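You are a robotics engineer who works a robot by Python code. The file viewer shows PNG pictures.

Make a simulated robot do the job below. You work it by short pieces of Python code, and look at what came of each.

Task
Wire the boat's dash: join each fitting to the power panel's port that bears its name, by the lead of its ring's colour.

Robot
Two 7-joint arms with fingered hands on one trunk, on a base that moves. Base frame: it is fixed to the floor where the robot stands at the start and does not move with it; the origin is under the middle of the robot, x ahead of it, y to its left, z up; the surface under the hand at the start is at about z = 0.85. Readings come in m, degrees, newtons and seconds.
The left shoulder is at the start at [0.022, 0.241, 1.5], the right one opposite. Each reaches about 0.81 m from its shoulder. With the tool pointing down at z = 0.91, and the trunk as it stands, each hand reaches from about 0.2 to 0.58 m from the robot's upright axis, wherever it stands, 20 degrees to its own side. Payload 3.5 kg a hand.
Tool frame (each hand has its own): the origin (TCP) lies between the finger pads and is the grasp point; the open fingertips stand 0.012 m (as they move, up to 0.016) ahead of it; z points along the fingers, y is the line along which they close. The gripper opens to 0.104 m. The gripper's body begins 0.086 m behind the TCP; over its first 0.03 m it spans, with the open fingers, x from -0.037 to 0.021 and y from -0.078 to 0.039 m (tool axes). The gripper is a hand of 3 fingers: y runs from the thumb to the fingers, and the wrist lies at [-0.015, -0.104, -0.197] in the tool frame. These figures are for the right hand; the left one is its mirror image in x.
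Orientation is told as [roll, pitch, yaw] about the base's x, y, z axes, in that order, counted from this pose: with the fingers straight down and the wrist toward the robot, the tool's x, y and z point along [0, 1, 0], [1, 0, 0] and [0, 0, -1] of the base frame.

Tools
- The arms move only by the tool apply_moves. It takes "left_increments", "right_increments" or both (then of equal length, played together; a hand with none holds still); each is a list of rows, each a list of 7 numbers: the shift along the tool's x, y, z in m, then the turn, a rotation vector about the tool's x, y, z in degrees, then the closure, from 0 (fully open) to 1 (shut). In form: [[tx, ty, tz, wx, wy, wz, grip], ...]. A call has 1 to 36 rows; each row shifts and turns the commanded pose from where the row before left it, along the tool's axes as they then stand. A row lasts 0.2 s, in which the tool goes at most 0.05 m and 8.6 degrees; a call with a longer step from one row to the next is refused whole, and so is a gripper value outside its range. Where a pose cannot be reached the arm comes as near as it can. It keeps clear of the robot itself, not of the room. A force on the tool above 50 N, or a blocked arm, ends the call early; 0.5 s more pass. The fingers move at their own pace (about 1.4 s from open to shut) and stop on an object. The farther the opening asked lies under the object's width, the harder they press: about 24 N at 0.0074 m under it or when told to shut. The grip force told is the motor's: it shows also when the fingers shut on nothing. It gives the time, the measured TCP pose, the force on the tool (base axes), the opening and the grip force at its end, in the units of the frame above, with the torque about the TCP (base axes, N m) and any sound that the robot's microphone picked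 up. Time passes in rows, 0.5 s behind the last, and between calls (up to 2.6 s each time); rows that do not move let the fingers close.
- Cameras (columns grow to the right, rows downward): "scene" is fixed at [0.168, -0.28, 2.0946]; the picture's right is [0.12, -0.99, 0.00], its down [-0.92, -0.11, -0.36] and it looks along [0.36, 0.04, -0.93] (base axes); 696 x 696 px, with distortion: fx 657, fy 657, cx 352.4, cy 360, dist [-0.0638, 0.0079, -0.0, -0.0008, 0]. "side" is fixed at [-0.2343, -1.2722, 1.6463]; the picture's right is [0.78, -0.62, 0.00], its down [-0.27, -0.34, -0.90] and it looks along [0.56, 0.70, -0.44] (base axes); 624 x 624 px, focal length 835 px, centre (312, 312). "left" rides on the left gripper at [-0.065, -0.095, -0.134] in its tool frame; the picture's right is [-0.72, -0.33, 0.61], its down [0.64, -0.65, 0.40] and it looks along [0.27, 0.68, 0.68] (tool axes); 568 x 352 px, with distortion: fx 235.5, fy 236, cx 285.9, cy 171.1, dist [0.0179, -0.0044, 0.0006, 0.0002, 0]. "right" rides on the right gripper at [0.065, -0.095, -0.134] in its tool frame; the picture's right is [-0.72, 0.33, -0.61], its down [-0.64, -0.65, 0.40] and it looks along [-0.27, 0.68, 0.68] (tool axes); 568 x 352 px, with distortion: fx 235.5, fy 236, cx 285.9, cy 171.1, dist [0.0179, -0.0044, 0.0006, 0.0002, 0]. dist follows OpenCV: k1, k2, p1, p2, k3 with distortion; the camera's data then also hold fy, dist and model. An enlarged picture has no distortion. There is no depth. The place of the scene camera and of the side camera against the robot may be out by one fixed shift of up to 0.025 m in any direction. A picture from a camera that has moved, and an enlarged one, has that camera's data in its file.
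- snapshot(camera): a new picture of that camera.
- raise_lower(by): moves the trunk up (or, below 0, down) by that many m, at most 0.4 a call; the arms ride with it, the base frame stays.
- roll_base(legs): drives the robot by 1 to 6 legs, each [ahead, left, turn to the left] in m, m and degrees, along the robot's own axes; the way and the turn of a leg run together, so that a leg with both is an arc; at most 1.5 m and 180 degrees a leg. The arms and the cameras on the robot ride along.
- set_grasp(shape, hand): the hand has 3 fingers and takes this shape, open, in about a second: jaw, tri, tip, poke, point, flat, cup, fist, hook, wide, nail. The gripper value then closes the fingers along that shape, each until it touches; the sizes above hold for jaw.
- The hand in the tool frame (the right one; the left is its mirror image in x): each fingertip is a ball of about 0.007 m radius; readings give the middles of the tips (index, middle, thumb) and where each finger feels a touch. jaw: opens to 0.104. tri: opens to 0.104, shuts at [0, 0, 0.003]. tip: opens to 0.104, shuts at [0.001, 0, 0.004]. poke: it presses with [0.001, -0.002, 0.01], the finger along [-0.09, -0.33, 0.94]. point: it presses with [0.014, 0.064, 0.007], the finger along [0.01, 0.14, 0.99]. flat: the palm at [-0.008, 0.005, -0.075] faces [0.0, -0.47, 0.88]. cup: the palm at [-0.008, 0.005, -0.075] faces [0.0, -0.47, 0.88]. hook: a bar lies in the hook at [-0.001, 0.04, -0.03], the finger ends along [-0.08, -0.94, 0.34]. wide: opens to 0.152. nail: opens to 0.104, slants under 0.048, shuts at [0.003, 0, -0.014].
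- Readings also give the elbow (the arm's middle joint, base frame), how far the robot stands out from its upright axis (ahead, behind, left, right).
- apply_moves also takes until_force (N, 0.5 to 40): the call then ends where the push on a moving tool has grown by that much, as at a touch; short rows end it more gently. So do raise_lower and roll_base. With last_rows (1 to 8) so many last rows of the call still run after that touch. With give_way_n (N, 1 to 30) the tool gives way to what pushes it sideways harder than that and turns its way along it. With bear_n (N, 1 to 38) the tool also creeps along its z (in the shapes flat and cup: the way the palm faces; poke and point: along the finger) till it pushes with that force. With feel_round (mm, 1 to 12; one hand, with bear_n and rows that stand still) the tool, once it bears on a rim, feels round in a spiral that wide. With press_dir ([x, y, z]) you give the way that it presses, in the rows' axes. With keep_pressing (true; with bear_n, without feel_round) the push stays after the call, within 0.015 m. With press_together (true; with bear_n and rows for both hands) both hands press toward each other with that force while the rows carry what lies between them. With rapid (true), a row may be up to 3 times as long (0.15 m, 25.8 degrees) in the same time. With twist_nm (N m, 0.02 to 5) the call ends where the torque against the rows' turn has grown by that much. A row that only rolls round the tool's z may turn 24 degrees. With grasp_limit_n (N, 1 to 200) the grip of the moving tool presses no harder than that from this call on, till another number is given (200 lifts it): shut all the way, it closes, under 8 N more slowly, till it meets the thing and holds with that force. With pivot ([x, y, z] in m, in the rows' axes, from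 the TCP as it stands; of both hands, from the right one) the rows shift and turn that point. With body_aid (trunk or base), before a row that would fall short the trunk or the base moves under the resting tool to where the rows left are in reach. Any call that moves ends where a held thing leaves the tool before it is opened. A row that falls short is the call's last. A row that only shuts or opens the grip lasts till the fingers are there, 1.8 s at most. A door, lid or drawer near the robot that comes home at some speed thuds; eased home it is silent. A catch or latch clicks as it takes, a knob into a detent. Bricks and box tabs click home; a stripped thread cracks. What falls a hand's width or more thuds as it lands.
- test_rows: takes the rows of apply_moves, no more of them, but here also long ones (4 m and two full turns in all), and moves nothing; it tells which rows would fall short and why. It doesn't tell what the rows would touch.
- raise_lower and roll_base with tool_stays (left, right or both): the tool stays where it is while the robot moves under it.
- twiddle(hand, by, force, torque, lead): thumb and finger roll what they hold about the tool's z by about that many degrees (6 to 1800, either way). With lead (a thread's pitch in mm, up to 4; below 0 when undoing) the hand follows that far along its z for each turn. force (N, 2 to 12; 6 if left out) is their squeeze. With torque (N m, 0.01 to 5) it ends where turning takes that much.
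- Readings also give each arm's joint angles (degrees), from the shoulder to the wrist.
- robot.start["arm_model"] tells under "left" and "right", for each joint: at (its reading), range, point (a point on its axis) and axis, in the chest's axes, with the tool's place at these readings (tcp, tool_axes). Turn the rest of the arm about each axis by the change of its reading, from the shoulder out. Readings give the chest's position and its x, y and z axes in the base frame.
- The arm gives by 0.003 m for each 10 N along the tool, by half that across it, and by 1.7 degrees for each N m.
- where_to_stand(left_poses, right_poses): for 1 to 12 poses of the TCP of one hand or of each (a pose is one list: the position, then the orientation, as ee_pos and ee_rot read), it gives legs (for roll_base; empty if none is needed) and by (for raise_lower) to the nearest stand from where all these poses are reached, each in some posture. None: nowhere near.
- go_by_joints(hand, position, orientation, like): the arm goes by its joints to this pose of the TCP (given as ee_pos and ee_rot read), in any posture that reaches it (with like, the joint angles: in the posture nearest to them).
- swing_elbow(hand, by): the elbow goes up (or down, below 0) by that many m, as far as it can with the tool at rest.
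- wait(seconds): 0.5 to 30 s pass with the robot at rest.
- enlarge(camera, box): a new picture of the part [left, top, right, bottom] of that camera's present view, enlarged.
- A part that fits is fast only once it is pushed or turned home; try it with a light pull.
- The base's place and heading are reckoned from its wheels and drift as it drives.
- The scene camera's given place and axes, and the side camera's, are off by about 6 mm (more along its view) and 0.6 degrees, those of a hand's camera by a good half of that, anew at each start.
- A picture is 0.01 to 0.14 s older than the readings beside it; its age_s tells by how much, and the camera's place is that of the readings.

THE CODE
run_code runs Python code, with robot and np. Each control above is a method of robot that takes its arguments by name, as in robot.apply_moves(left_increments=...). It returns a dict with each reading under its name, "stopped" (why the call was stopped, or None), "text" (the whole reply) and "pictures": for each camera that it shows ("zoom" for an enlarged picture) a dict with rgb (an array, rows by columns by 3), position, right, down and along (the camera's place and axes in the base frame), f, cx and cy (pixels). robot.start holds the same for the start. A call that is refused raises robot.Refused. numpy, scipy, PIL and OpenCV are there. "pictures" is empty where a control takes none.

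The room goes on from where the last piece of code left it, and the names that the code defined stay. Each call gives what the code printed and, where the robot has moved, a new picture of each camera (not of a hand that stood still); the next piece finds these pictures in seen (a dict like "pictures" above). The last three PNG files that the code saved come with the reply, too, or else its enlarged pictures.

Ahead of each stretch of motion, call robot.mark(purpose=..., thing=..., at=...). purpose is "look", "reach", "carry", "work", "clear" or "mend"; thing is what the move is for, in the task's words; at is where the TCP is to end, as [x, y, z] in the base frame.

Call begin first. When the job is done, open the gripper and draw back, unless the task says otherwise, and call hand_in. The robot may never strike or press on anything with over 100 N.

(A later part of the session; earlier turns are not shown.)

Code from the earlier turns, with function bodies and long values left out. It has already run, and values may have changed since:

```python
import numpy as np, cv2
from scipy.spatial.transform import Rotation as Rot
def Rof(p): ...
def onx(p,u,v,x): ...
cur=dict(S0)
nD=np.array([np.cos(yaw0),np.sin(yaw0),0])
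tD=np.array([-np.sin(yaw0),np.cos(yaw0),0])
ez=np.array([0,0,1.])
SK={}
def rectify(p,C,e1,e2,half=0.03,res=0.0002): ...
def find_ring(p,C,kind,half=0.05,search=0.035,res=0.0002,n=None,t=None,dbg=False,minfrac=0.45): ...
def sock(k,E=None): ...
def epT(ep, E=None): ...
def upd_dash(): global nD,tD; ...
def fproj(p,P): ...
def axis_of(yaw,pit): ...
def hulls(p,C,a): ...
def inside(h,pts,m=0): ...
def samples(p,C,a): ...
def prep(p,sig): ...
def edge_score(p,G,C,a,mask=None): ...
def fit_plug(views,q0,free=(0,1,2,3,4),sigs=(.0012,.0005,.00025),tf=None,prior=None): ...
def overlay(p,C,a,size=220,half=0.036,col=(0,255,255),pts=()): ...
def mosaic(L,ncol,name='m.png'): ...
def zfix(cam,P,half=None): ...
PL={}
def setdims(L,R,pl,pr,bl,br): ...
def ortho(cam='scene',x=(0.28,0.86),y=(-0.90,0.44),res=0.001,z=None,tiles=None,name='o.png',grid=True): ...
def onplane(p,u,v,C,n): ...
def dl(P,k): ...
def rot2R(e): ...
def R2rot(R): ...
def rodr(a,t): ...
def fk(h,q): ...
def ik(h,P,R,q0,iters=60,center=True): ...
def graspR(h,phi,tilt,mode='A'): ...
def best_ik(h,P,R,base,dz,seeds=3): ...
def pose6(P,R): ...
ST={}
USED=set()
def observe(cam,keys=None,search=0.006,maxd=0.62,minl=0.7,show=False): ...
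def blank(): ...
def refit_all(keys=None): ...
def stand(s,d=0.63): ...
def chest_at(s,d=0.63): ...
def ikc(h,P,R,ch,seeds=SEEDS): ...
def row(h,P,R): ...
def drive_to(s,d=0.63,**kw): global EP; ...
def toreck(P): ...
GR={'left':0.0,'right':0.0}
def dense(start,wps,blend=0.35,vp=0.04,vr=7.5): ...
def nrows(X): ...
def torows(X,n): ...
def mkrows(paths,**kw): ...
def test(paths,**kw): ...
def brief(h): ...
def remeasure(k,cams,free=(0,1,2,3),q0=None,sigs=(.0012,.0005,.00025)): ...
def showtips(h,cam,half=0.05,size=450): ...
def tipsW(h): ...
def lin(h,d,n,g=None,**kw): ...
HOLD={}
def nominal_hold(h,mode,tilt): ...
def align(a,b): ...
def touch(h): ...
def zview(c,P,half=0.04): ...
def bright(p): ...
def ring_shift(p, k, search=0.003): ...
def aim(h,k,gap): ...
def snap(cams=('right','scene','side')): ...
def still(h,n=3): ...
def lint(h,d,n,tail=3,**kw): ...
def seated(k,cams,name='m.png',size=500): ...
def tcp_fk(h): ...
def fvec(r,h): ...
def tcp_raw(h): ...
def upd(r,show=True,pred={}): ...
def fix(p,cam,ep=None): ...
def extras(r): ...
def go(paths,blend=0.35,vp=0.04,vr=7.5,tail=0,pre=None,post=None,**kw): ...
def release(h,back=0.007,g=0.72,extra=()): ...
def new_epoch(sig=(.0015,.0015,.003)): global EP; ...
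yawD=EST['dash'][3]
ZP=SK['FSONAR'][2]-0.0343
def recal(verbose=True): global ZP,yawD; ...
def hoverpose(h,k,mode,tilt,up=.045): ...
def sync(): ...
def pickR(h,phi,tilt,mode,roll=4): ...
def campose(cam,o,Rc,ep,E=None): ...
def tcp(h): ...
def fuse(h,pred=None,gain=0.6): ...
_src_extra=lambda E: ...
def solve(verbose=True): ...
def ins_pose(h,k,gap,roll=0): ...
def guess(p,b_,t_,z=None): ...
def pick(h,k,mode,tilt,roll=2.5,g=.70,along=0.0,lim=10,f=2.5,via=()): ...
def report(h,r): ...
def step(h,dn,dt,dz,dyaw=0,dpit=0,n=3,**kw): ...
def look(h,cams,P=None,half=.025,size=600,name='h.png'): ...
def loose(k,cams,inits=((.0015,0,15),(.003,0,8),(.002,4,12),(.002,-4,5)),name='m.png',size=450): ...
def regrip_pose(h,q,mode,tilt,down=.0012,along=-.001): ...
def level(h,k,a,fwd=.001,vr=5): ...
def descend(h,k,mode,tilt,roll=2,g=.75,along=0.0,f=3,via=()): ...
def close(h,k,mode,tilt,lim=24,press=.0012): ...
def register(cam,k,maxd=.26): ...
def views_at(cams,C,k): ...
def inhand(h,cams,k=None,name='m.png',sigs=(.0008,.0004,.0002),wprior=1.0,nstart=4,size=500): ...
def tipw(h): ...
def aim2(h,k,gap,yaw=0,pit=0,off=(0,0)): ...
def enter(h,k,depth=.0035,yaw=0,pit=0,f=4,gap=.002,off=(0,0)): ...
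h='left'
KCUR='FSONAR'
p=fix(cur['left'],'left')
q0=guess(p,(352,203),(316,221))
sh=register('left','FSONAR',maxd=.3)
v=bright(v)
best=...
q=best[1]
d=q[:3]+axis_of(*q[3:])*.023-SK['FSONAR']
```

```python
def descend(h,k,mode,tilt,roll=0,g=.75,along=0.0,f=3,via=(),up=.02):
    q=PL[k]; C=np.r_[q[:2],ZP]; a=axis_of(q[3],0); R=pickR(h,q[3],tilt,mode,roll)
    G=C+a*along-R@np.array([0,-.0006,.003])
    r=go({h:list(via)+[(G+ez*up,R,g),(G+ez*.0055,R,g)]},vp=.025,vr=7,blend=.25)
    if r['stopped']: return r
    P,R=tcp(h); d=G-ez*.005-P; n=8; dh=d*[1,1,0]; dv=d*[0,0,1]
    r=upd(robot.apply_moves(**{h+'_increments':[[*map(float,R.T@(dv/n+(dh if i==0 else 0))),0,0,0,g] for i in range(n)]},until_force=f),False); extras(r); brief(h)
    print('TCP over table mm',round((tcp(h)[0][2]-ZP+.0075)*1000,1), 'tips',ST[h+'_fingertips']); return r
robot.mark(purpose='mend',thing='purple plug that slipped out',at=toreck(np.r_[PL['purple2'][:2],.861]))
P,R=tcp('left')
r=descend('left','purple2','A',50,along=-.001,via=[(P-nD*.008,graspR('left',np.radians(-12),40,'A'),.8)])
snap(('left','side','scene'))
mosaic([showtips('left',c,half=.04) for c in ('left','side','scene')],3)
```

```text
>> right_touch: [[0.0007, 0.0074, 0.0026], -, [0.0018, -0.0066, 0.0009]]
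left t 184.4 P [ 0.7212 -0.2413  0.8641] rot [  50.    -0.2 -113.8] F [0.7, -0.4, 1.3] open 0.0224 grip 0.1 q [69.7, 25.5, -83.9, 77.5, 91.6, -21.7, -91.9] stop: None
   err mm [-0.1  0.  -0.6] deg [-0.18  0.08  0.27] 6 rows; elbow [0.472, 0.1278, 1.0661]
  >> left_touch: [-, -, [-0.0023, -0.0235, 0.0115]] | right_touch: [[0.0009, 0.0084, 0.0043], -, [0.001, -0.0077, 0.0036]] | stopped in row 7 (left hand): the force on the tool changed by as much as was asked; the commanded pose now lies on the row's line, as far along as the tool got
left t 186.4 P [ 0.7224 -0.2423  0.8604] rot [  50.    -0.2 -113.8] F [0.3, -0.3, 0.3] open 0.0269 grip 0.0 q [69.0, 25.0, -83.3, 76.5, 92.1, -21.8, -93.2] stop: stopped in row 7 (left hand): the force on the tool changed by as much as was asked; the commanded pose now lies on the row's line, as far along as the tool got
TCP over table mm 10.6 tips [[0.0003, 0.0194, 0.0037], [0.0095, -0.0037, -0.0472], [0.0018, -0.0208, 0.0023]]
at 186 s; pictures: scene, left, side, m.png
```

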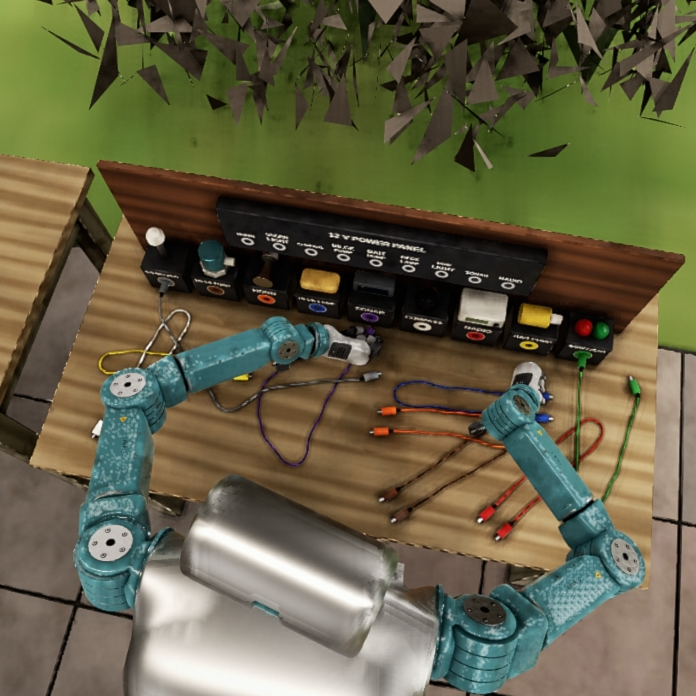

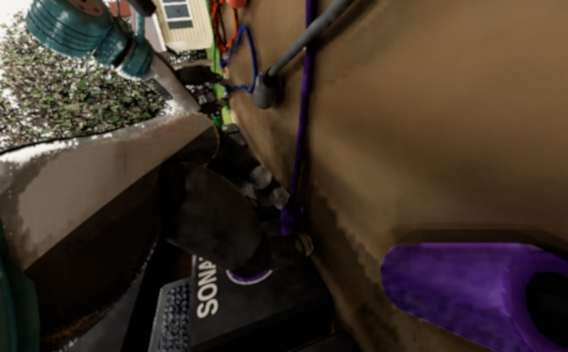

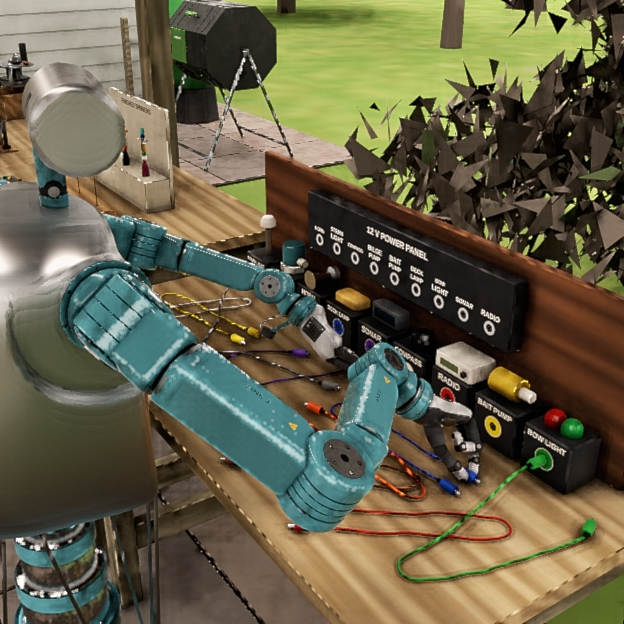

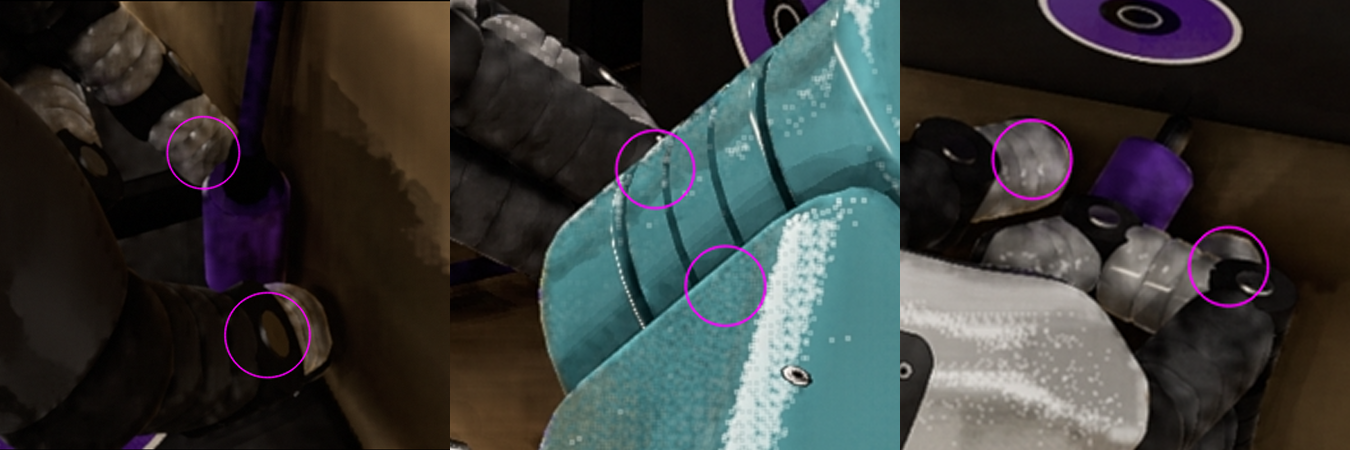

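```python
r=close('left','purple2','A',50,lim=24,press=.0012)
print(ST['left_fingertips'],ST.get('left_touch'))
snap(('left','side','scene'))
q,o=remeasure('purple2',['left','scene'],free=(0,1,2,3,4)); 
mosaic([showtips('left',c,half=.035) for c in ('left','scene')]+[cv2.resize(x,(450,450)) for x in o],2)
```

```text
>> left_mean force: [0.01, -0.45, 1.46] | left_touch: [[-0.0012, 0.0089, 0.0051], -, [0.0001, -0.0068, 0.0016]] | right_mean force: [0.66, 0.32, 1.42] | right_touch: [[0.0022, 0.0064, 0.004], -, [0.0009, -0.007, 0.0031]]
left t 187.7 P [ 0.7223 -0.2423  0.8604] rot [  50.2   -0.3 -113.9] F [-0.3, 0.5, 2.0] open 0.0175 grip 16.0 q [68.9, 25.0, -83.2, 76.5, 92.3, -21.8, -93.5] stop: None
c [-1.  -1.5  3.5]
[[-0.0009, 0.0119, 0.0028], [0.0092, -0.0028, -0.056], [0.0, -0.012, 0.0017]] [[-0.0012, 0.0089, 0.0051], None, [0.0001, -0.0068, 0.0016]]
purple2 ['left', 'scene'] [ 0.7232 -0.2421  0.8573] [-25.9   0.3] score 0.14 moved mm [-1.4 -0.  -0. ]
at 188 s; pictures: scene, left, side, m.png
```

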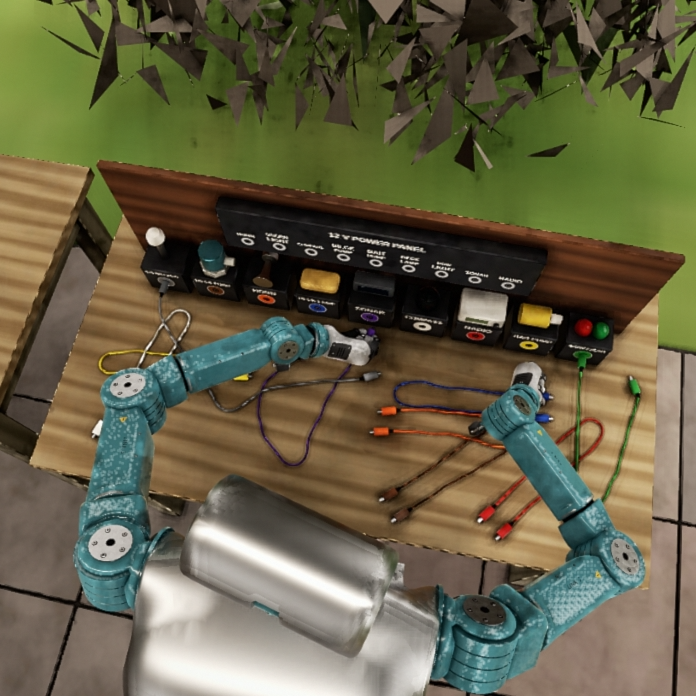

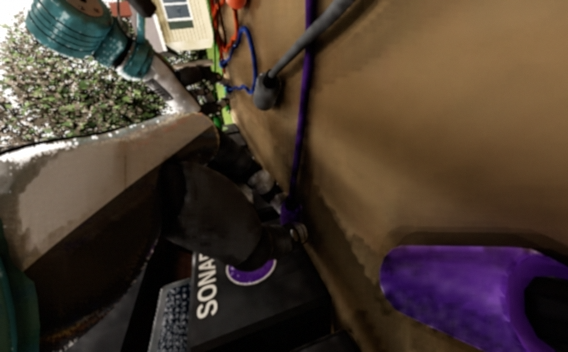

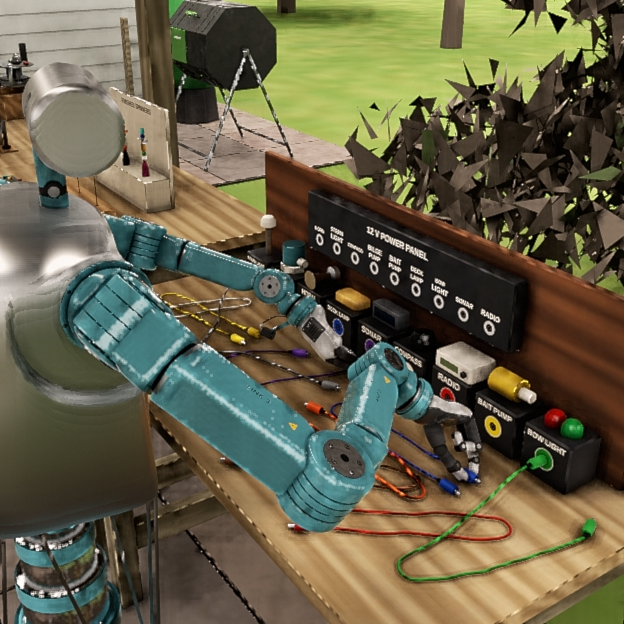

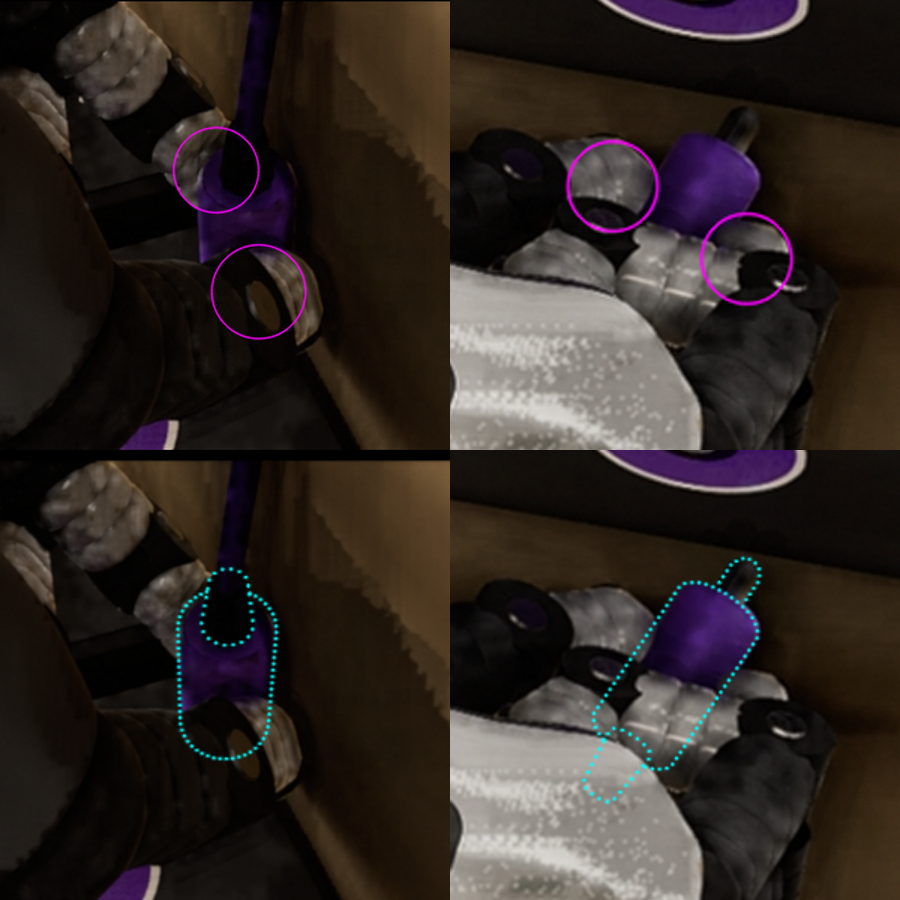

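```python
h='left';P,R=tcp(h); HOLD[h].update(c=R.T@(q[:3]-P),a=R.T@axis_of(*q[3:])); print(HOLD[h])
Pi,Ri=ins_pose(h,'FSONAR',.004)
robot.mark(purpose='carry',thing='purple plug to the SONAR fitting',at=toreck(Pi))
r=go({h:[(P+ez*.012-nD*.004,R,1.),(Pi-nD*.002,Ri,1.),(Pi,Ri,1.)]},vp=.012,vr=5,blend=.25,tail=1)
print(ST['left_fingertips'],ST.get('left_touch'))
snap(('left','side','scene'))
vs=inhand('left',['side','scene','left'],'FSONAR',nstart=5,size=500,wprior=.5)
```

```text
{'c': array([-0.0019, -0.0006,  0.0026]), 'a': array([0.6435, 0.0339, 0.7647]), 'mode': 'A', 'tilt': 50}
  >> left_touch: [[-0.0006, 0.0077, 0.0035], -, [0.0002, -0.0075, 0.0024]] | right_touch: [[0.0011, 0.0071, 0.0037], -, [0.0007, -0.0068, 0.0035]]
left t 189.5 P [ 0.7205 -0.2398  0.8935] rot [ 49.9   0.3 -93.1] F [0.7, 0.2, 0.4] open 0.0144 grip 10.6 q [61.0, 22.9, -71.0, 90.8, 30.2, -38.4, -32.0] stop: None
   err mm [-0.5  0.3 -1.2] deg [ 0.3   0.01 -0.2 ] 8 rows; elbow [0.4543, 0.1171, 1.0337]
[[-0.0009, 0.0119, 0.0028], [0.0093, -0.0018, -0.0591], [0.0, -0.012, 0.0017]] [[-0.0006, 0.0077, 0.0035], None, [0.0002, -0.0075, 0.0024]]
 reg left [-1.3 -0.7 -0.8] [('PBAIT', [-1.2, -0.8, -0.9], 0.46), ('FRADIO', [-1.7, -1.2, -1.0], 0.57)]
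  0.162 tip-socket (n,t,z) [-2.8  0.5 -0.8] yaw,pitch off [1.1 2.9]
  0.162 tip-socket (n,t,z) [-2.8  0.5 -0.9] yaw,pitch off [1.2 2.8]
  0.132 tip-socket (n,t,z) [-3.2  1.5  0.6] yaw,pitch off [1.9 5.3]
in hand c mm [-1.3 -0.3  4.5] below TCP 3.9 tilt 47.0 skew 0.6
at 190 s; pictures: scene, left, side, m.png
```

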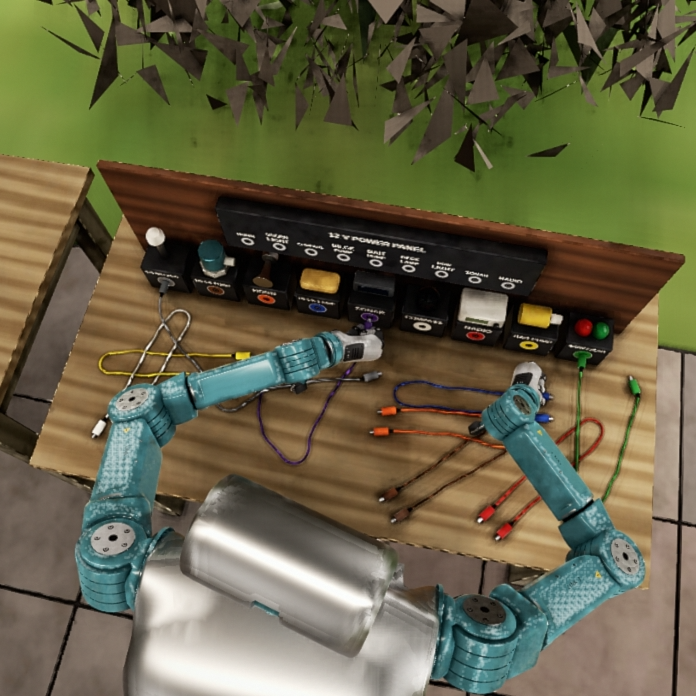

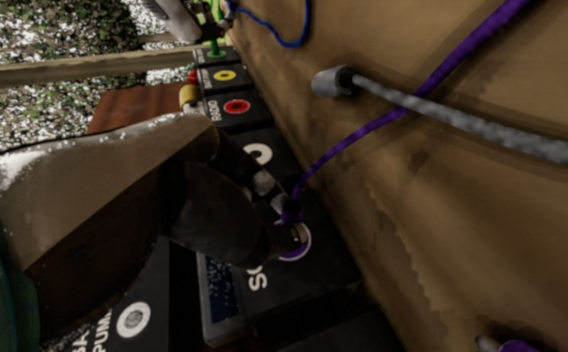

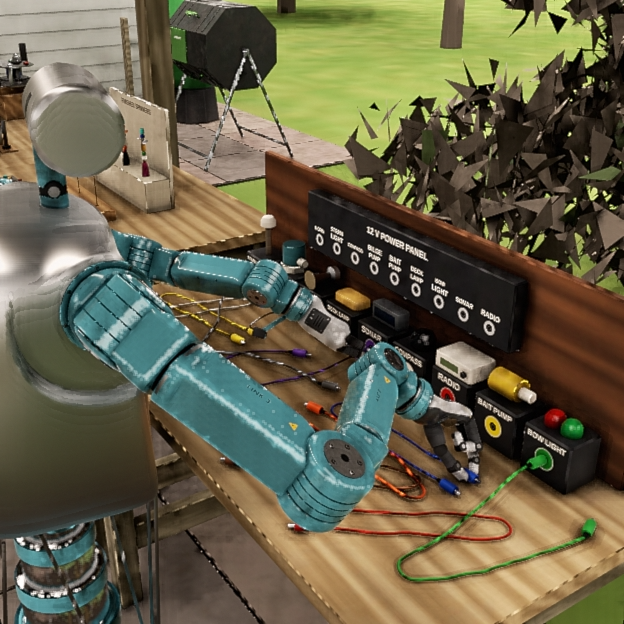

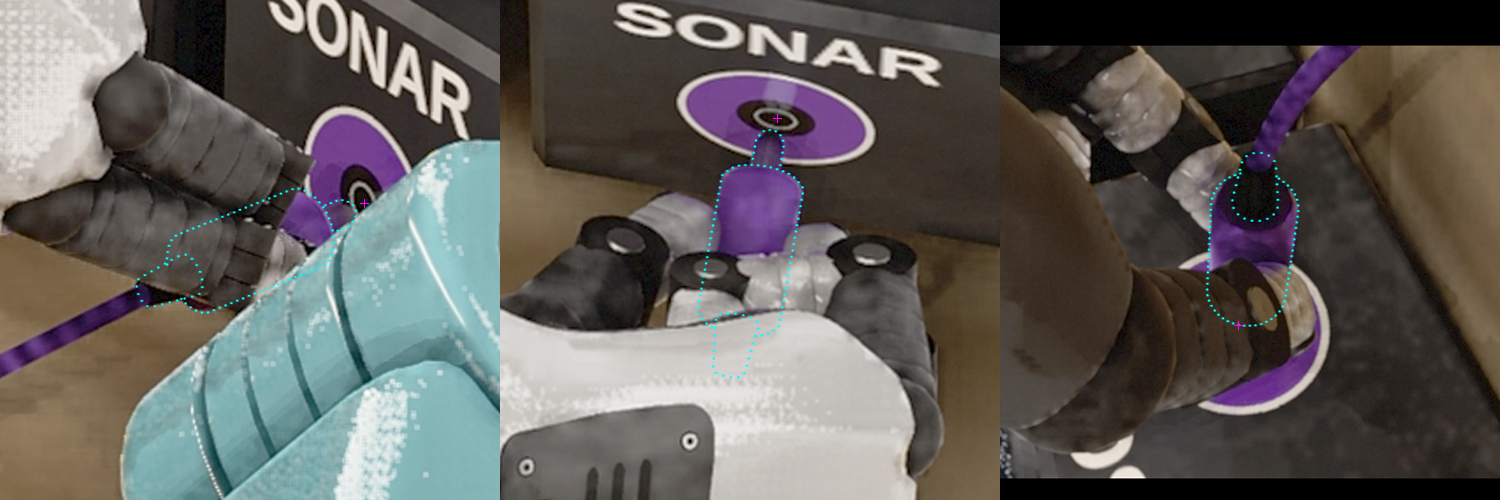

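```python
KCUR='FSONAR'
robot.mark(purpose='work',thing='purple plug into the SONAR fitting',at=toreck(aim2(h,KCUR,-.009)[0]))
r=enter(h,KCUR,.004,yaw=-1.5,pit=1,gap=.0015)
print(ST['left_fingertips'])
snap(('left','side','scene'))
vs=inhand('left',['side','scene','left'],'FSONAR',nstart=4,size=500,wprior=.5)
```

```text
F n,t,z [-3.39  1.17 -0.16] T [-0.01, -0.02, -0.01] TCP [-22.4  -1.5   3.1] rot [48.0, 0.5, -95.5] grip 24.0 [[0.0, 0.0081, 0.0032], None, [-0.0004, -0.0067, 0.0026]] None []
[[-0.0009, 0.0119, 0.0028], [0.0093, -0.0018, -0.0591], [-0.0007, -0.0116, 0.0026]]
 reg left [-0.   0.1 -0.5] [('PBAIT', [-0.1, 0.2, -0.7], 0.47), ('FRADIO', [-0.2, 0.1, -0.6], 0.55)]
  0.141 tip-socket (n,t,z) [ 1.8 -0.1  0.6] yaw,pitch off [1.4 1.4]
  0.141 tip-socket (n,t,z) [ 1.8 -0.1  0.7] yaw,pitch off [1.4 1.4]
  0.141 tip-socket (n,t,z) [ 1.8 -0.1  0.6] yaw,pitch off [1.3 1.3]
in hand c mm [-1.4 -0.9  3. ] below TCP 3.1 tilt 46.6 skew -2.0
at 192 s; pictures: scene, left, side, m.png
```

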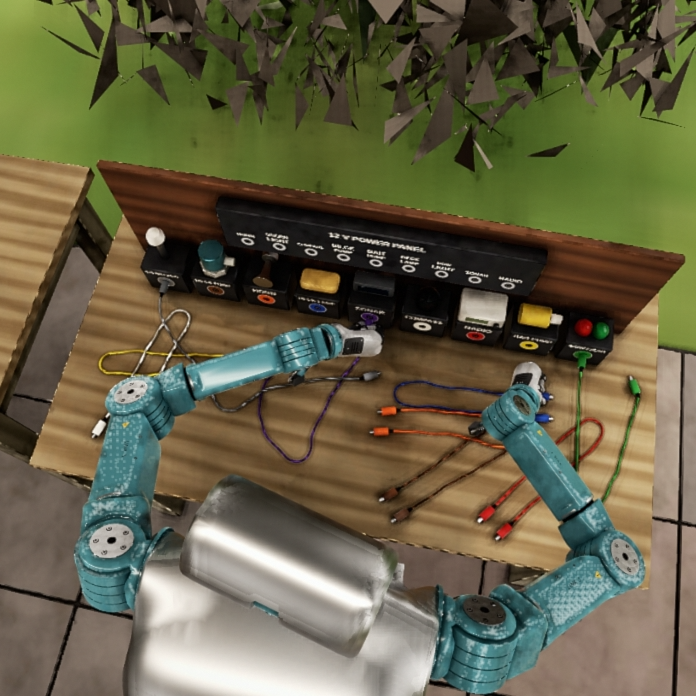

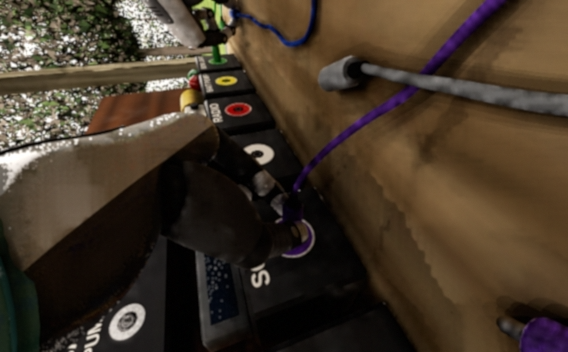

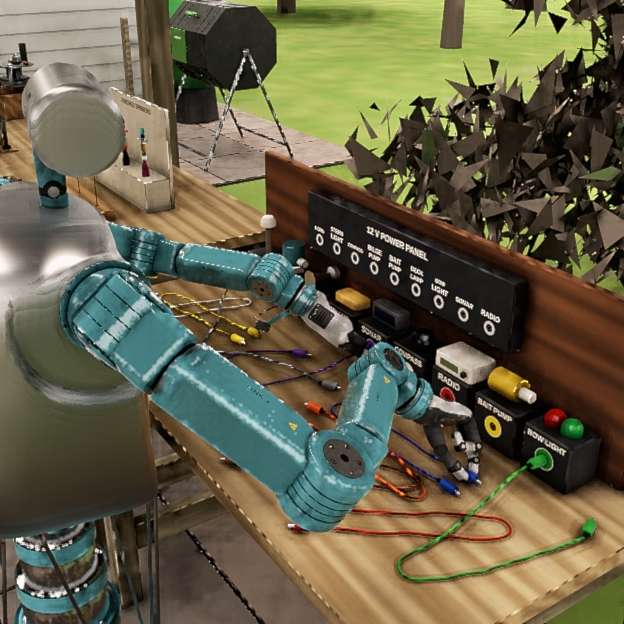

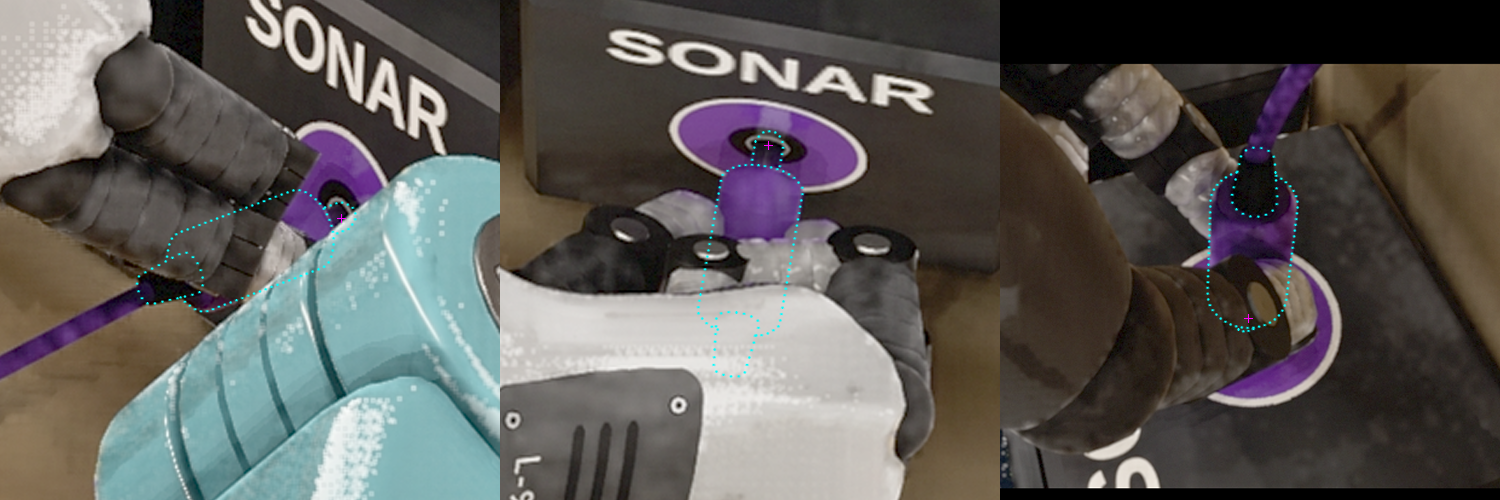

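```python
r=step(h,6,0.8,0,n=5)
snap(('left','side','scene'))
vs=inhand('left',['side','scene','left'],'FSONAR',nstart=3,size=500,wprior=.5)
```

```text
F n,t,z [-9.14  0.66  0.06] T [-0.01, 0.08, -0.03] TCP [-18.9   0.1   3.6] rot [47.9, 0.4, -95.9] grip 24.2 [[-0.0008, 0.0075, 0.0027], None, [-0.0008, -0.0053, 0.0014]] None []
 reg left [-0.1 -0.3 -0.1] [('FCOMPASS', [-0.1, -0.1, 0.0], 0.32), ('PBAIT', [-0.3, -0.2, -0.3], 0.47), ('FRADIO', [-0.2, -0.1, -0.1], 0.56)]
  0.126 tip-socket (n,t,z) [3.8 2.  1.6] yaw,pitch off [5. 2.]
  0.126 tip-socket (n,t,z) [3.8 1.9 1.6] yaw,pitch off [5.  1.9]
  0.105 tip-socket (n,t,z) [9.5 0.2 0.1] yaw,pitch off [ 1.9 -0.3]
in hand c mm [-2.2  0.2  1.7] below TCP 2.8 tilt 45.9 skew -6.1
at 193 s; pictures: scene, left, side, m.png
```

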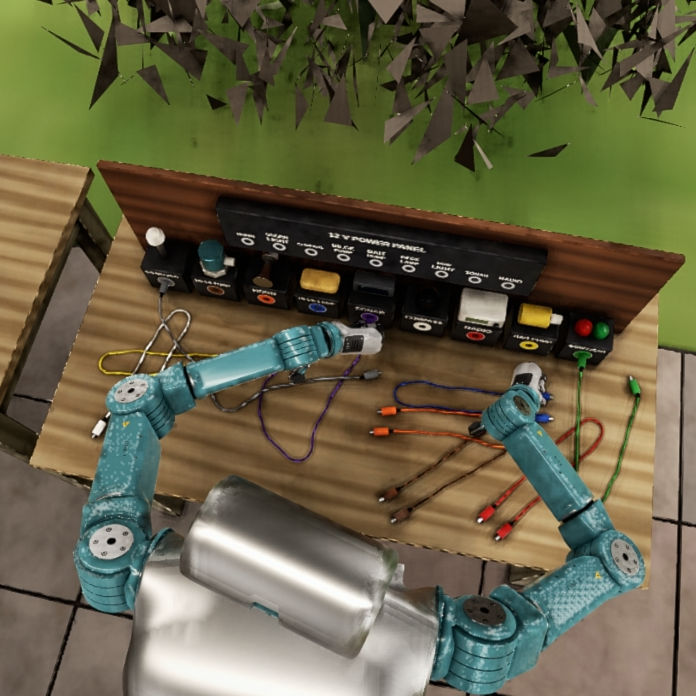

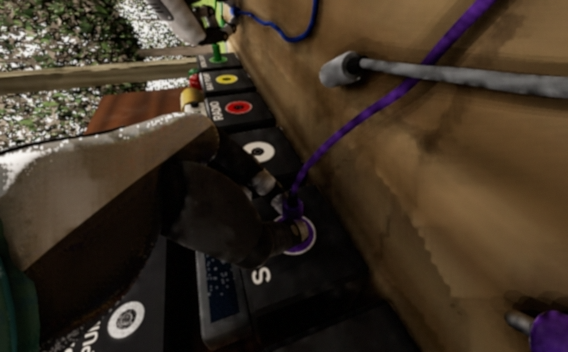

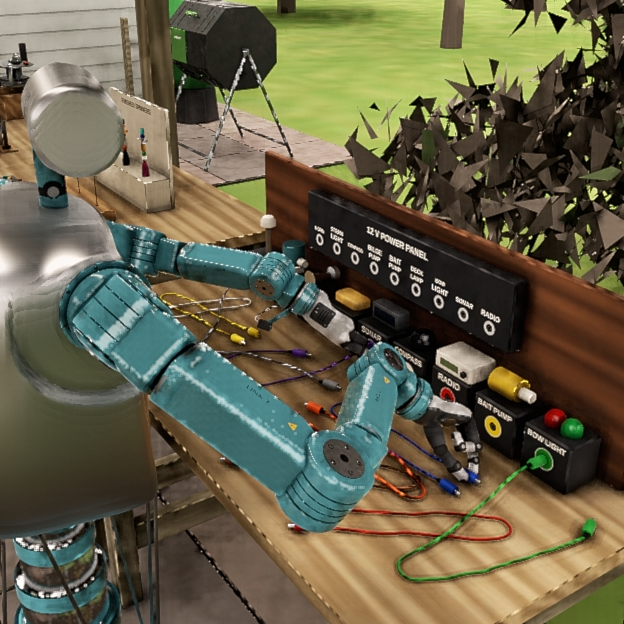

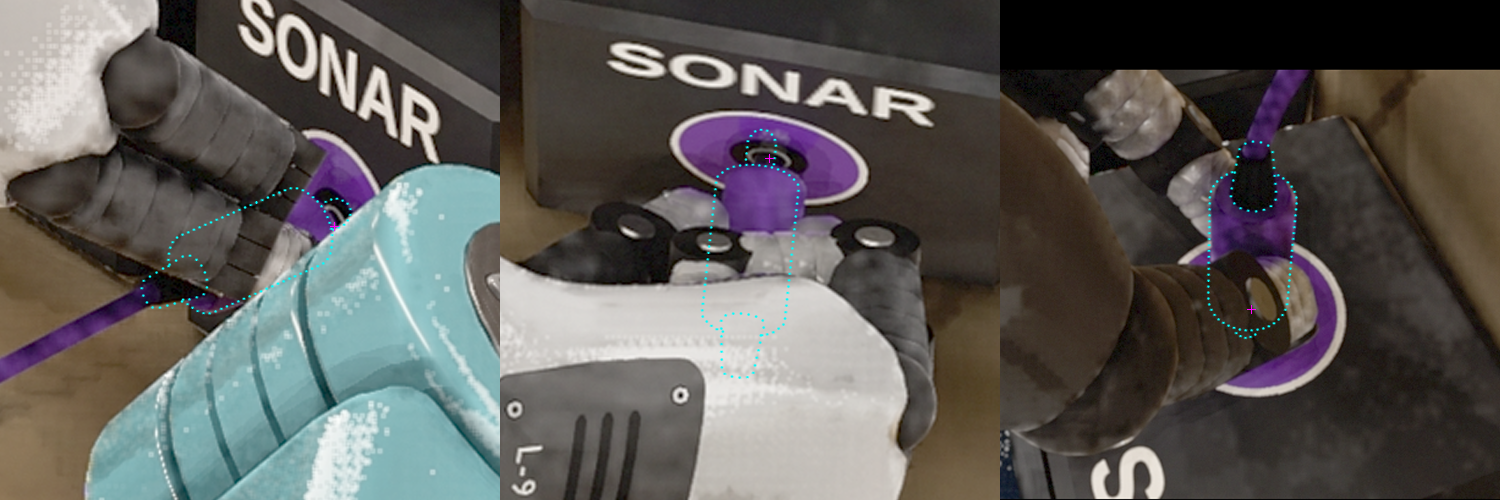

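```python
r=step(h,4,0.3,0,n=4)
snap(('left','side','scene'))
q,o=seated('FSONAR',['side','scene','left'])
```

```text
F n,t,z [-8.99  0.41  0.32] T [-0.02, 0.0, 0.0] TCP [-15.4   0.4   3.3] rot [47.9, 0.1, -95.8] grip 24.2 [[-0.0001, 0.0083, 0.0025], None, [-0.0013, -0.0052, 0.002]] None ['heard: snap']
 reg left [ 0.  -0.1  0.3] 0.22
FSONAR   0.127 tip-socket (n,t,z) [8.1 0.2 0.2] yaw,pitch off [2.8 0.5]
FSONAR   0.127 tip-socket (n,t,z) [8.1 0.2 0.2] yaw,pitch off [2.8 0.5]
FSONAR   0.108 tip-socket (n,t,z) [9.5 0.2 0.3] yaw,pitch off [2.7 0.7]
at 195 s; pictures: scene, left, side, m.png
```

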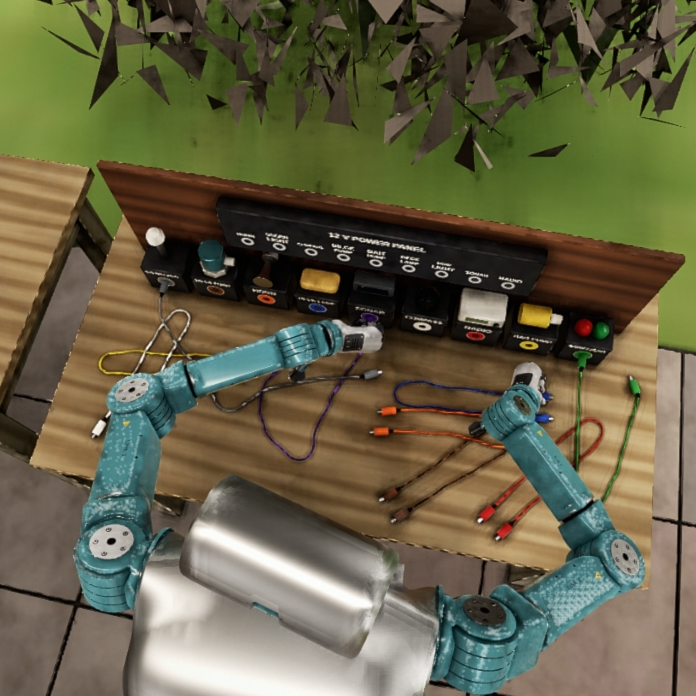

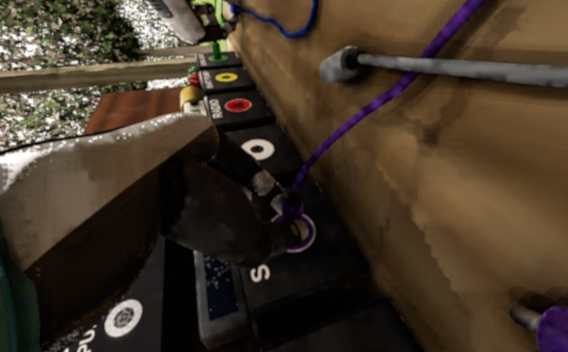

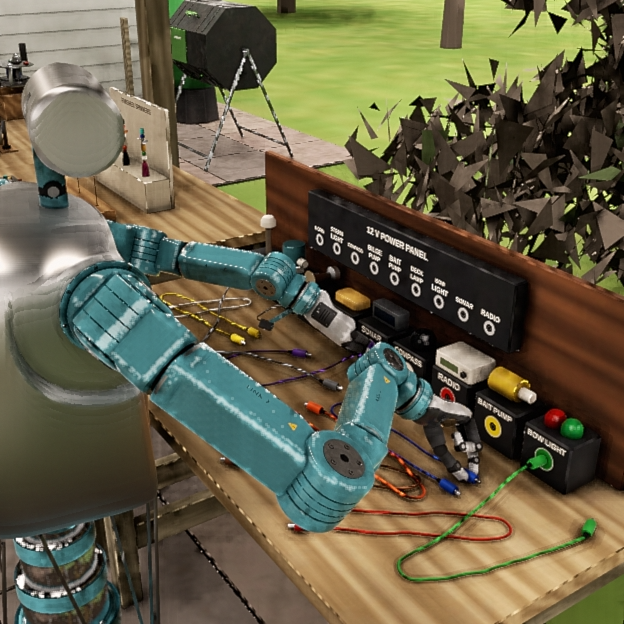

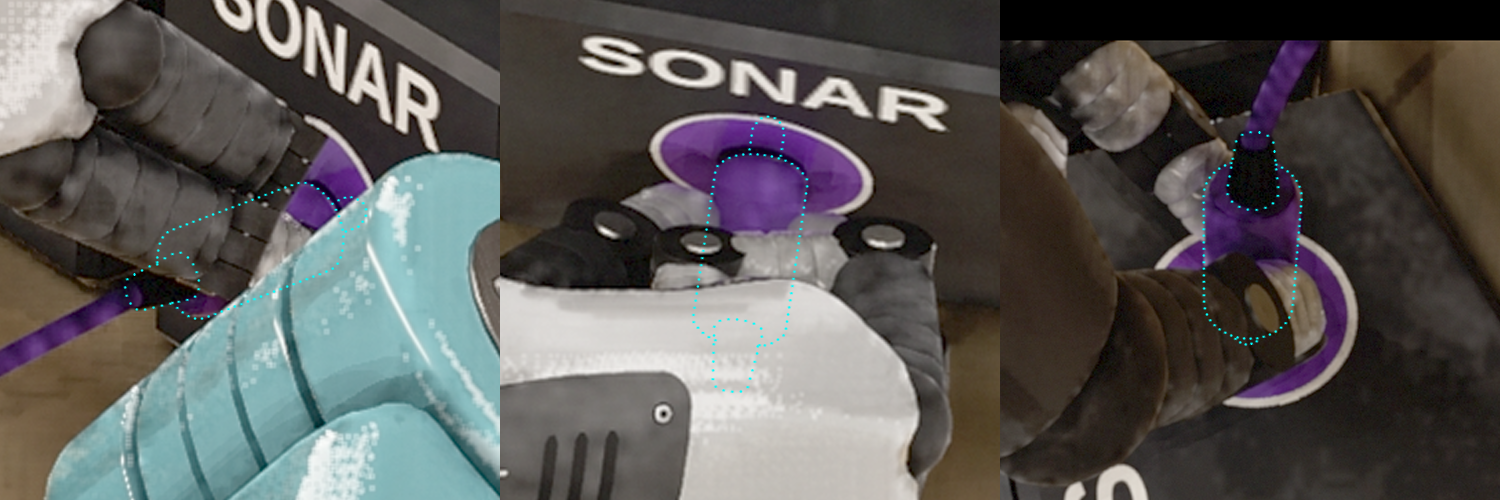

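```python
def finish(h,extra=.002,back=.0075,g=.72):
    P,R=tcp(h); d=R.T@nD
    rows=([[*map(float,d*extra/2),0,0,0,1.]]*2+[[0,0,0,0,0,0,1.]] if extra else [])+[[*map(float,-d*back*.6),0,0,0,1.],[*map(float,-d*back*.4),0,0,0,1.],[0,0,0,0,0,0,g]]
    r=upd(robot.apply_moves(**{h+'_increments':rows}),False); GR[h]=g; extras(r); brief(h); return r
r=finish('left',.002,.0075)
USED.add('FSONAR')
snap(('left','side','scene','right'))
q,o=seated('FSONAR',['side','scene','left'])
brief('right'); print(ST['right_fingertips'],ST.get('right_touch'))
ch=chest_at(0)
def margins(h,poses,s=0):
    ch=chest_at(s); return [(lambda a:(round(a[2]) if a[1]<.002 else -round(a[1]*1000)))(ikc(h,P,R,ch)) for P,R in poses]
for tl in (35,45,50,55):
    print(tl,margins('right',[(PL['blue1'][:3]+ez*.004,graspR('right',PL['blue1'][3],tl,'A')),(SK['FDECK']-nD*.035,graspR('right',yawD,tl,'A')),(SK['FDECK']-nD*.01,graspR('right',yawD,tl,'A'))]))
```

```text
>> right_touch: [[0.0014, 0.0073, 0.0032], -, [0.0011, -0.0073, 0.0025]]
left t 197.2 P [ 0.733  -0.2397  0.8947] rot [ 48.    0.4 -95.6] F [-0.5, -0.2, -0.1] open 0.0319 grip 0.1 q [65.3, 23.0, -73.6, 86.6, 40.8, -35.5, -38.4] stop: None
 reg left [ 0.2  0.2 -0.2] 0.18
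FSONAR   0.131 tip-socket (n,t,z) [9.6 0.3 0.3] yaw,pitch off [-0.1  0.3]
FSONAR   0.120 tip-socket (n,t,z) [ 8.4 -0.1  0.2] yaw,pitch off [-2.3 -0.7]
FSONAR   0.120 tip-socket (n,t,z) [ 8.4 -0.1  0.1] yaw,pitch off [-2.4 -0.8]
right t 197.2 P [ 0.6287 -0.5965  0.863 ] rot [-35.   -0.2   0.5] F [-0.2, 0.2, 0.3] open 0.015 grip 10.9 q [45.6, 48.5, -52.8, 104.6, 9.9, -80.9, 30.0] stop: None
[[0.0004, 0.0125, 0.0024], [-0.0077, -0.0016, -0.0587], [-0.0003, -0.0118, 0.0025]] [[0.0014, 0.0073, 0.0032], None, [0.0011, -0.0073, 0.0025]]
35 [35, 26, 23]
45 [35, 27, 25]
50 [33, 28, 26]
55 [32, 28, 26]
at 197 s; pictures: scene, left, side, m.png
```

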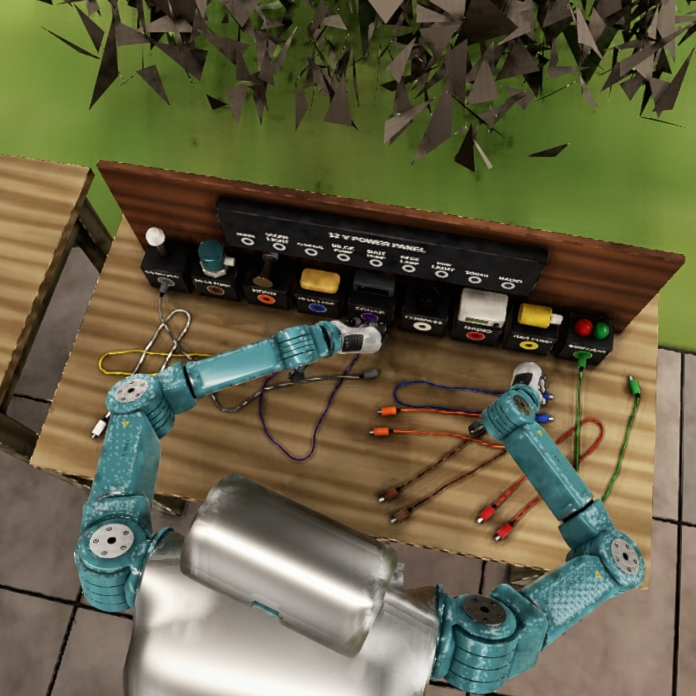

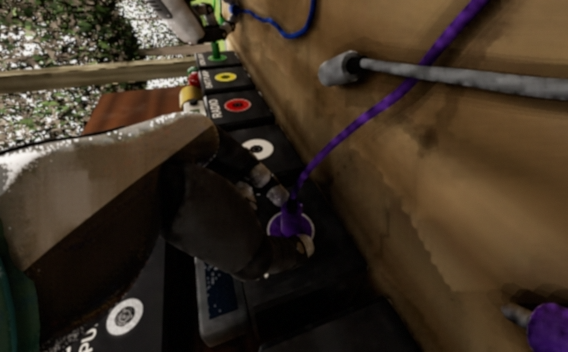

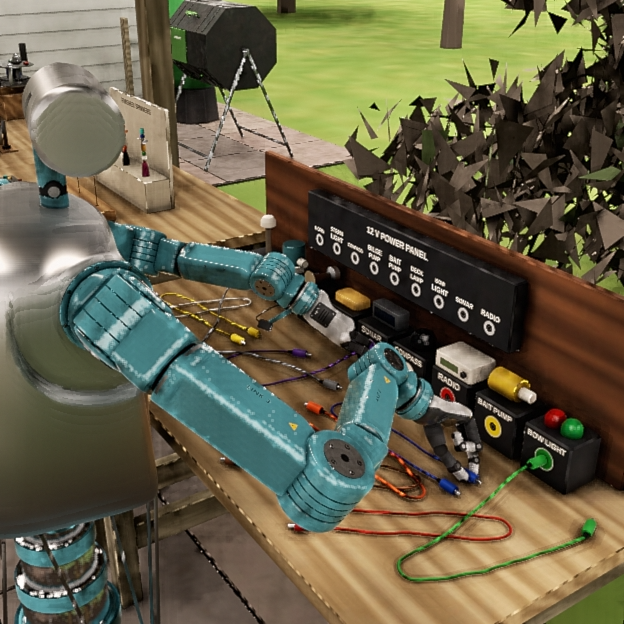

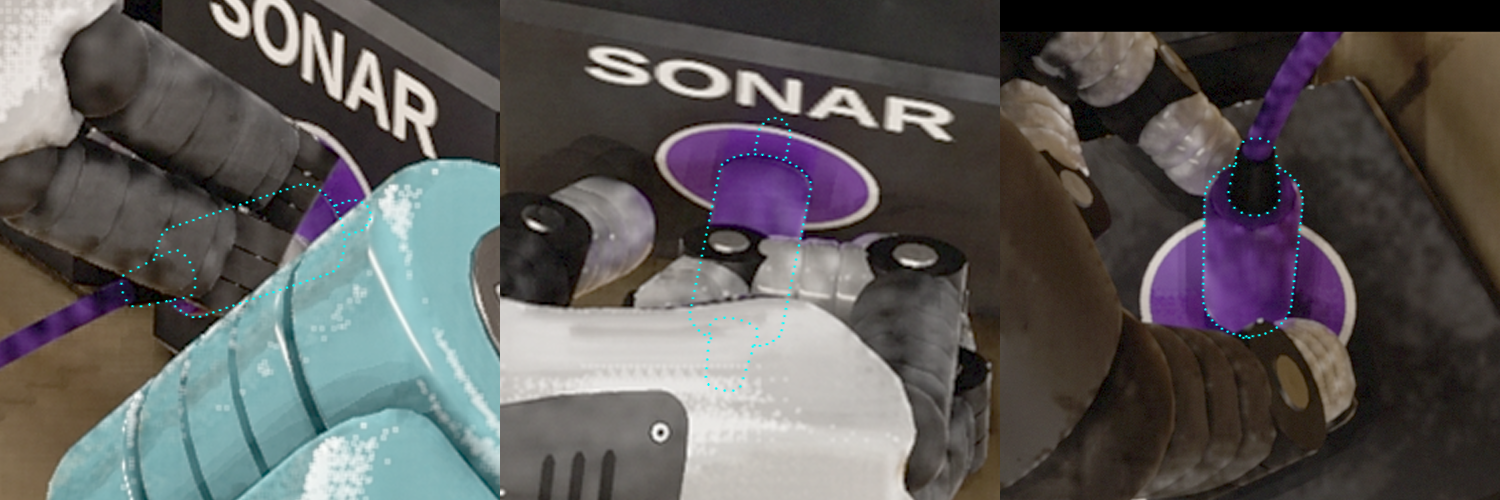

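```python
import time; t0=time.time()
print({k:np.round(SK[k],3).tolist() for k in SK})
S=(0.1,0,-.1,-.2,-.3)
for k in ('yellow1','yellow2','white1','white2','red1','red2','brown1','brown2','orange1','orange2'):
    for h_ in ('left','right'):
        for m in 'AB':
            v=[margins(h_,[(np.r_[PL[k][:2],.861],graspR(h_,PL[k][3],50,m))],s)[0] for s in S]
            if max(v)>3: print(k,h_[0]+m,v)
print(time.time()-t0)
```

```text
{'FSTERN': [0.785, 0.189, 0.892], 'FBILGE': [0.776, 0.081, 0.892], 'FHORN': [0.767, -0.027, 0.892], 'FDECK': [0.758, -0.134, 0.892], 'FSONAR': [0.749, -0.242, 0.892], 'FCOMPASS': [0.74, -0.349, 0.892], 'FRADIO': [0.73, -0.457, 0.892], 'FBAIT': [0.721, -0.565, 0.892], 'FBOW': [0.712, -0.672, 0.892], 'PHORN': [0.82, 0.001, 1.025], 'PSTERN': [0.814, -0.061, 1.025], 'PCOMPASS': [0.809, -0.123, 1.025], 'PBILGE': [0.804, -0.184, 1.025], 'PBAIT': [0.799, -0.246, 1.025], 'PDECK': [0.793, -0.308, 1.025], 'PBOW': [0.788, -0.37, 1.025], 'PSONAR': [0.783, -0.431, 1.025], 'PRADIO': [0.778, -0.493, 1.025]}
yellow1 lA [21, 5, -34, -95, -183]
yellow1 lB [36, 42, 55, 54, -3]
yellow2 lA [28, 19, 4, -52, -96]
yellow2 lB [27, 33, 45, 53, 43]
white1 lA [5, 14, 20, 35, 38]
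white1 lB [10, 4, -36, -119, -189]
white2 lA [2, 9, 18, 28, 40]
white2 lB [15, 6, -53, -106, -158]
red1 lB [-339, -256, -147, -11, 24]
red1 rB [28, 35, 36, 31, 33]
red2 lB [-346, -234, -172, -61, 21]
red2 rA [7, -71, -220, -299, 13]
red2 rB [24, 28, 35, 27, 27]
brown1 lB [-200, -158, 14, 19, 17]
brown1 rA [-67, 14, 19, 15, -147]
brown1 rB [32, 25, 25, 32, 26]
brown2 lB [-178, -157, 13, 24, 22]
brown2 rA [-43, 14, 22, 7, -9]
brown2 rB [30, 21, 19, 24, 30]
orange1 lA [-394, -232, -39, 6, 14]
orange1 rA [6, 12, 7, -33, -102]
orange1 rB [43, 39, 39, 28, 18]
orange2 lA [-364, -163, -27, 5, 14]
orange2 rA [17, 21, 24, 7, -77]
orange2 rB [32, 28, 31, 27, 18]
6.560915946960449
at 197 s; pictures: none, as the robot has not moved
```

```python
t0=time.time()
for k in [k for k in SK if k not in USED]:
    out=[]
    for h_ in ('left','right'):
        for m in 'AB':
            v=[margins(h_,[(SK[k]-nD*.012+ez*.003,graspR(h_,yawD,50,m))],s)[0] for s in S]
            if max(v)>3: out.append(h_[0]+m+str(v))
    print(k,' '.join(out))
print(time.time()-t0)
```

```text
FBILGE lA[26, 52, 60, -5, -69] lB[18, 25, 31, 41, 27]
FHORN lA[51, 26, 50, 62, 11] lB[11, 18, 24, 31, 40] rA[25, 3, -320, -431, -502]
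FDECK lA[47, 52, 27, 48, 63] lB[-4, 10, 17, 24, 30] rA[44, 26, 6, -303, -429]
FCOMPASS lA[6, 26, 44, 52, 29] lB[-367, -293, -14, 9, 16] rA[27, 52, 47, 29, 10] rB[17, 10, -4, -254, -341]
FRADIO lA[-320, 3, 25, 43, 52] lB[-501, -377, -307, -26, 8] rA[50, 26, 51, 49, 31] rB[24, 18, 11, 1, -233]
FBAIT lA[-433, -336, 1, 23, 42] rA[60, 52, 26, 51, 50] rB[31, 25, 18, 11, 2]
PHORN lA[57, 56, 45, 44, -34] lB[11, 18, 25, 21, 22] rA[17, -204, -272, -371, -552]
PSTERN lA[57, 58, 25, 53, 24] lB[6, 14, 20, 28, 23] rA[28, 8, -256, -329, -458]
PCOMPASS lA[47, 57, 52, 39, 52] lB[-2, 9, 16, 23, 31] rA[39, 21, -83, -236, -377]
PBILGE lA[36, 53, 57, 58, 48] lB[-125, 4, 12, 19, 26] rA[49, 32, 14, -235, -269]
PBAIT lA[25, 43, 57, 58, 31] lB[-288, -37, 7, 15, 21] rA[57, 43, 25, 3, -149] rB[7, -37, -289, -348, -499]
PDECK lA[14, 32, 49, 57, 55] lB[-283, -185, 2, 10, 17] rA[57, 53, 36, 19, -121] rB[12, 4, -126, -249, -414]
PBOW lA[-82, 21, 39, 55, 58] lB[-391, -256, -89, 5, 13] rA[52, 57, 47, 30, 10] rB[16, 9, -2, -218, -304]
PSONAR lA[-158, 8, 28, 45, 57] lB[-480, -318, -247, -14, 8] rA[26, 58, 57, 41, 23] rB[20, 14, 6, -66, -314]
PRADIO lA[-272, -203, 17, 35, 52] rA[45, 56, 57, 51, 34] rB[25, 18, 11, 3, -166]
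8.062749862670898
at 197 s; pictures: none, as the robot has not moved
```

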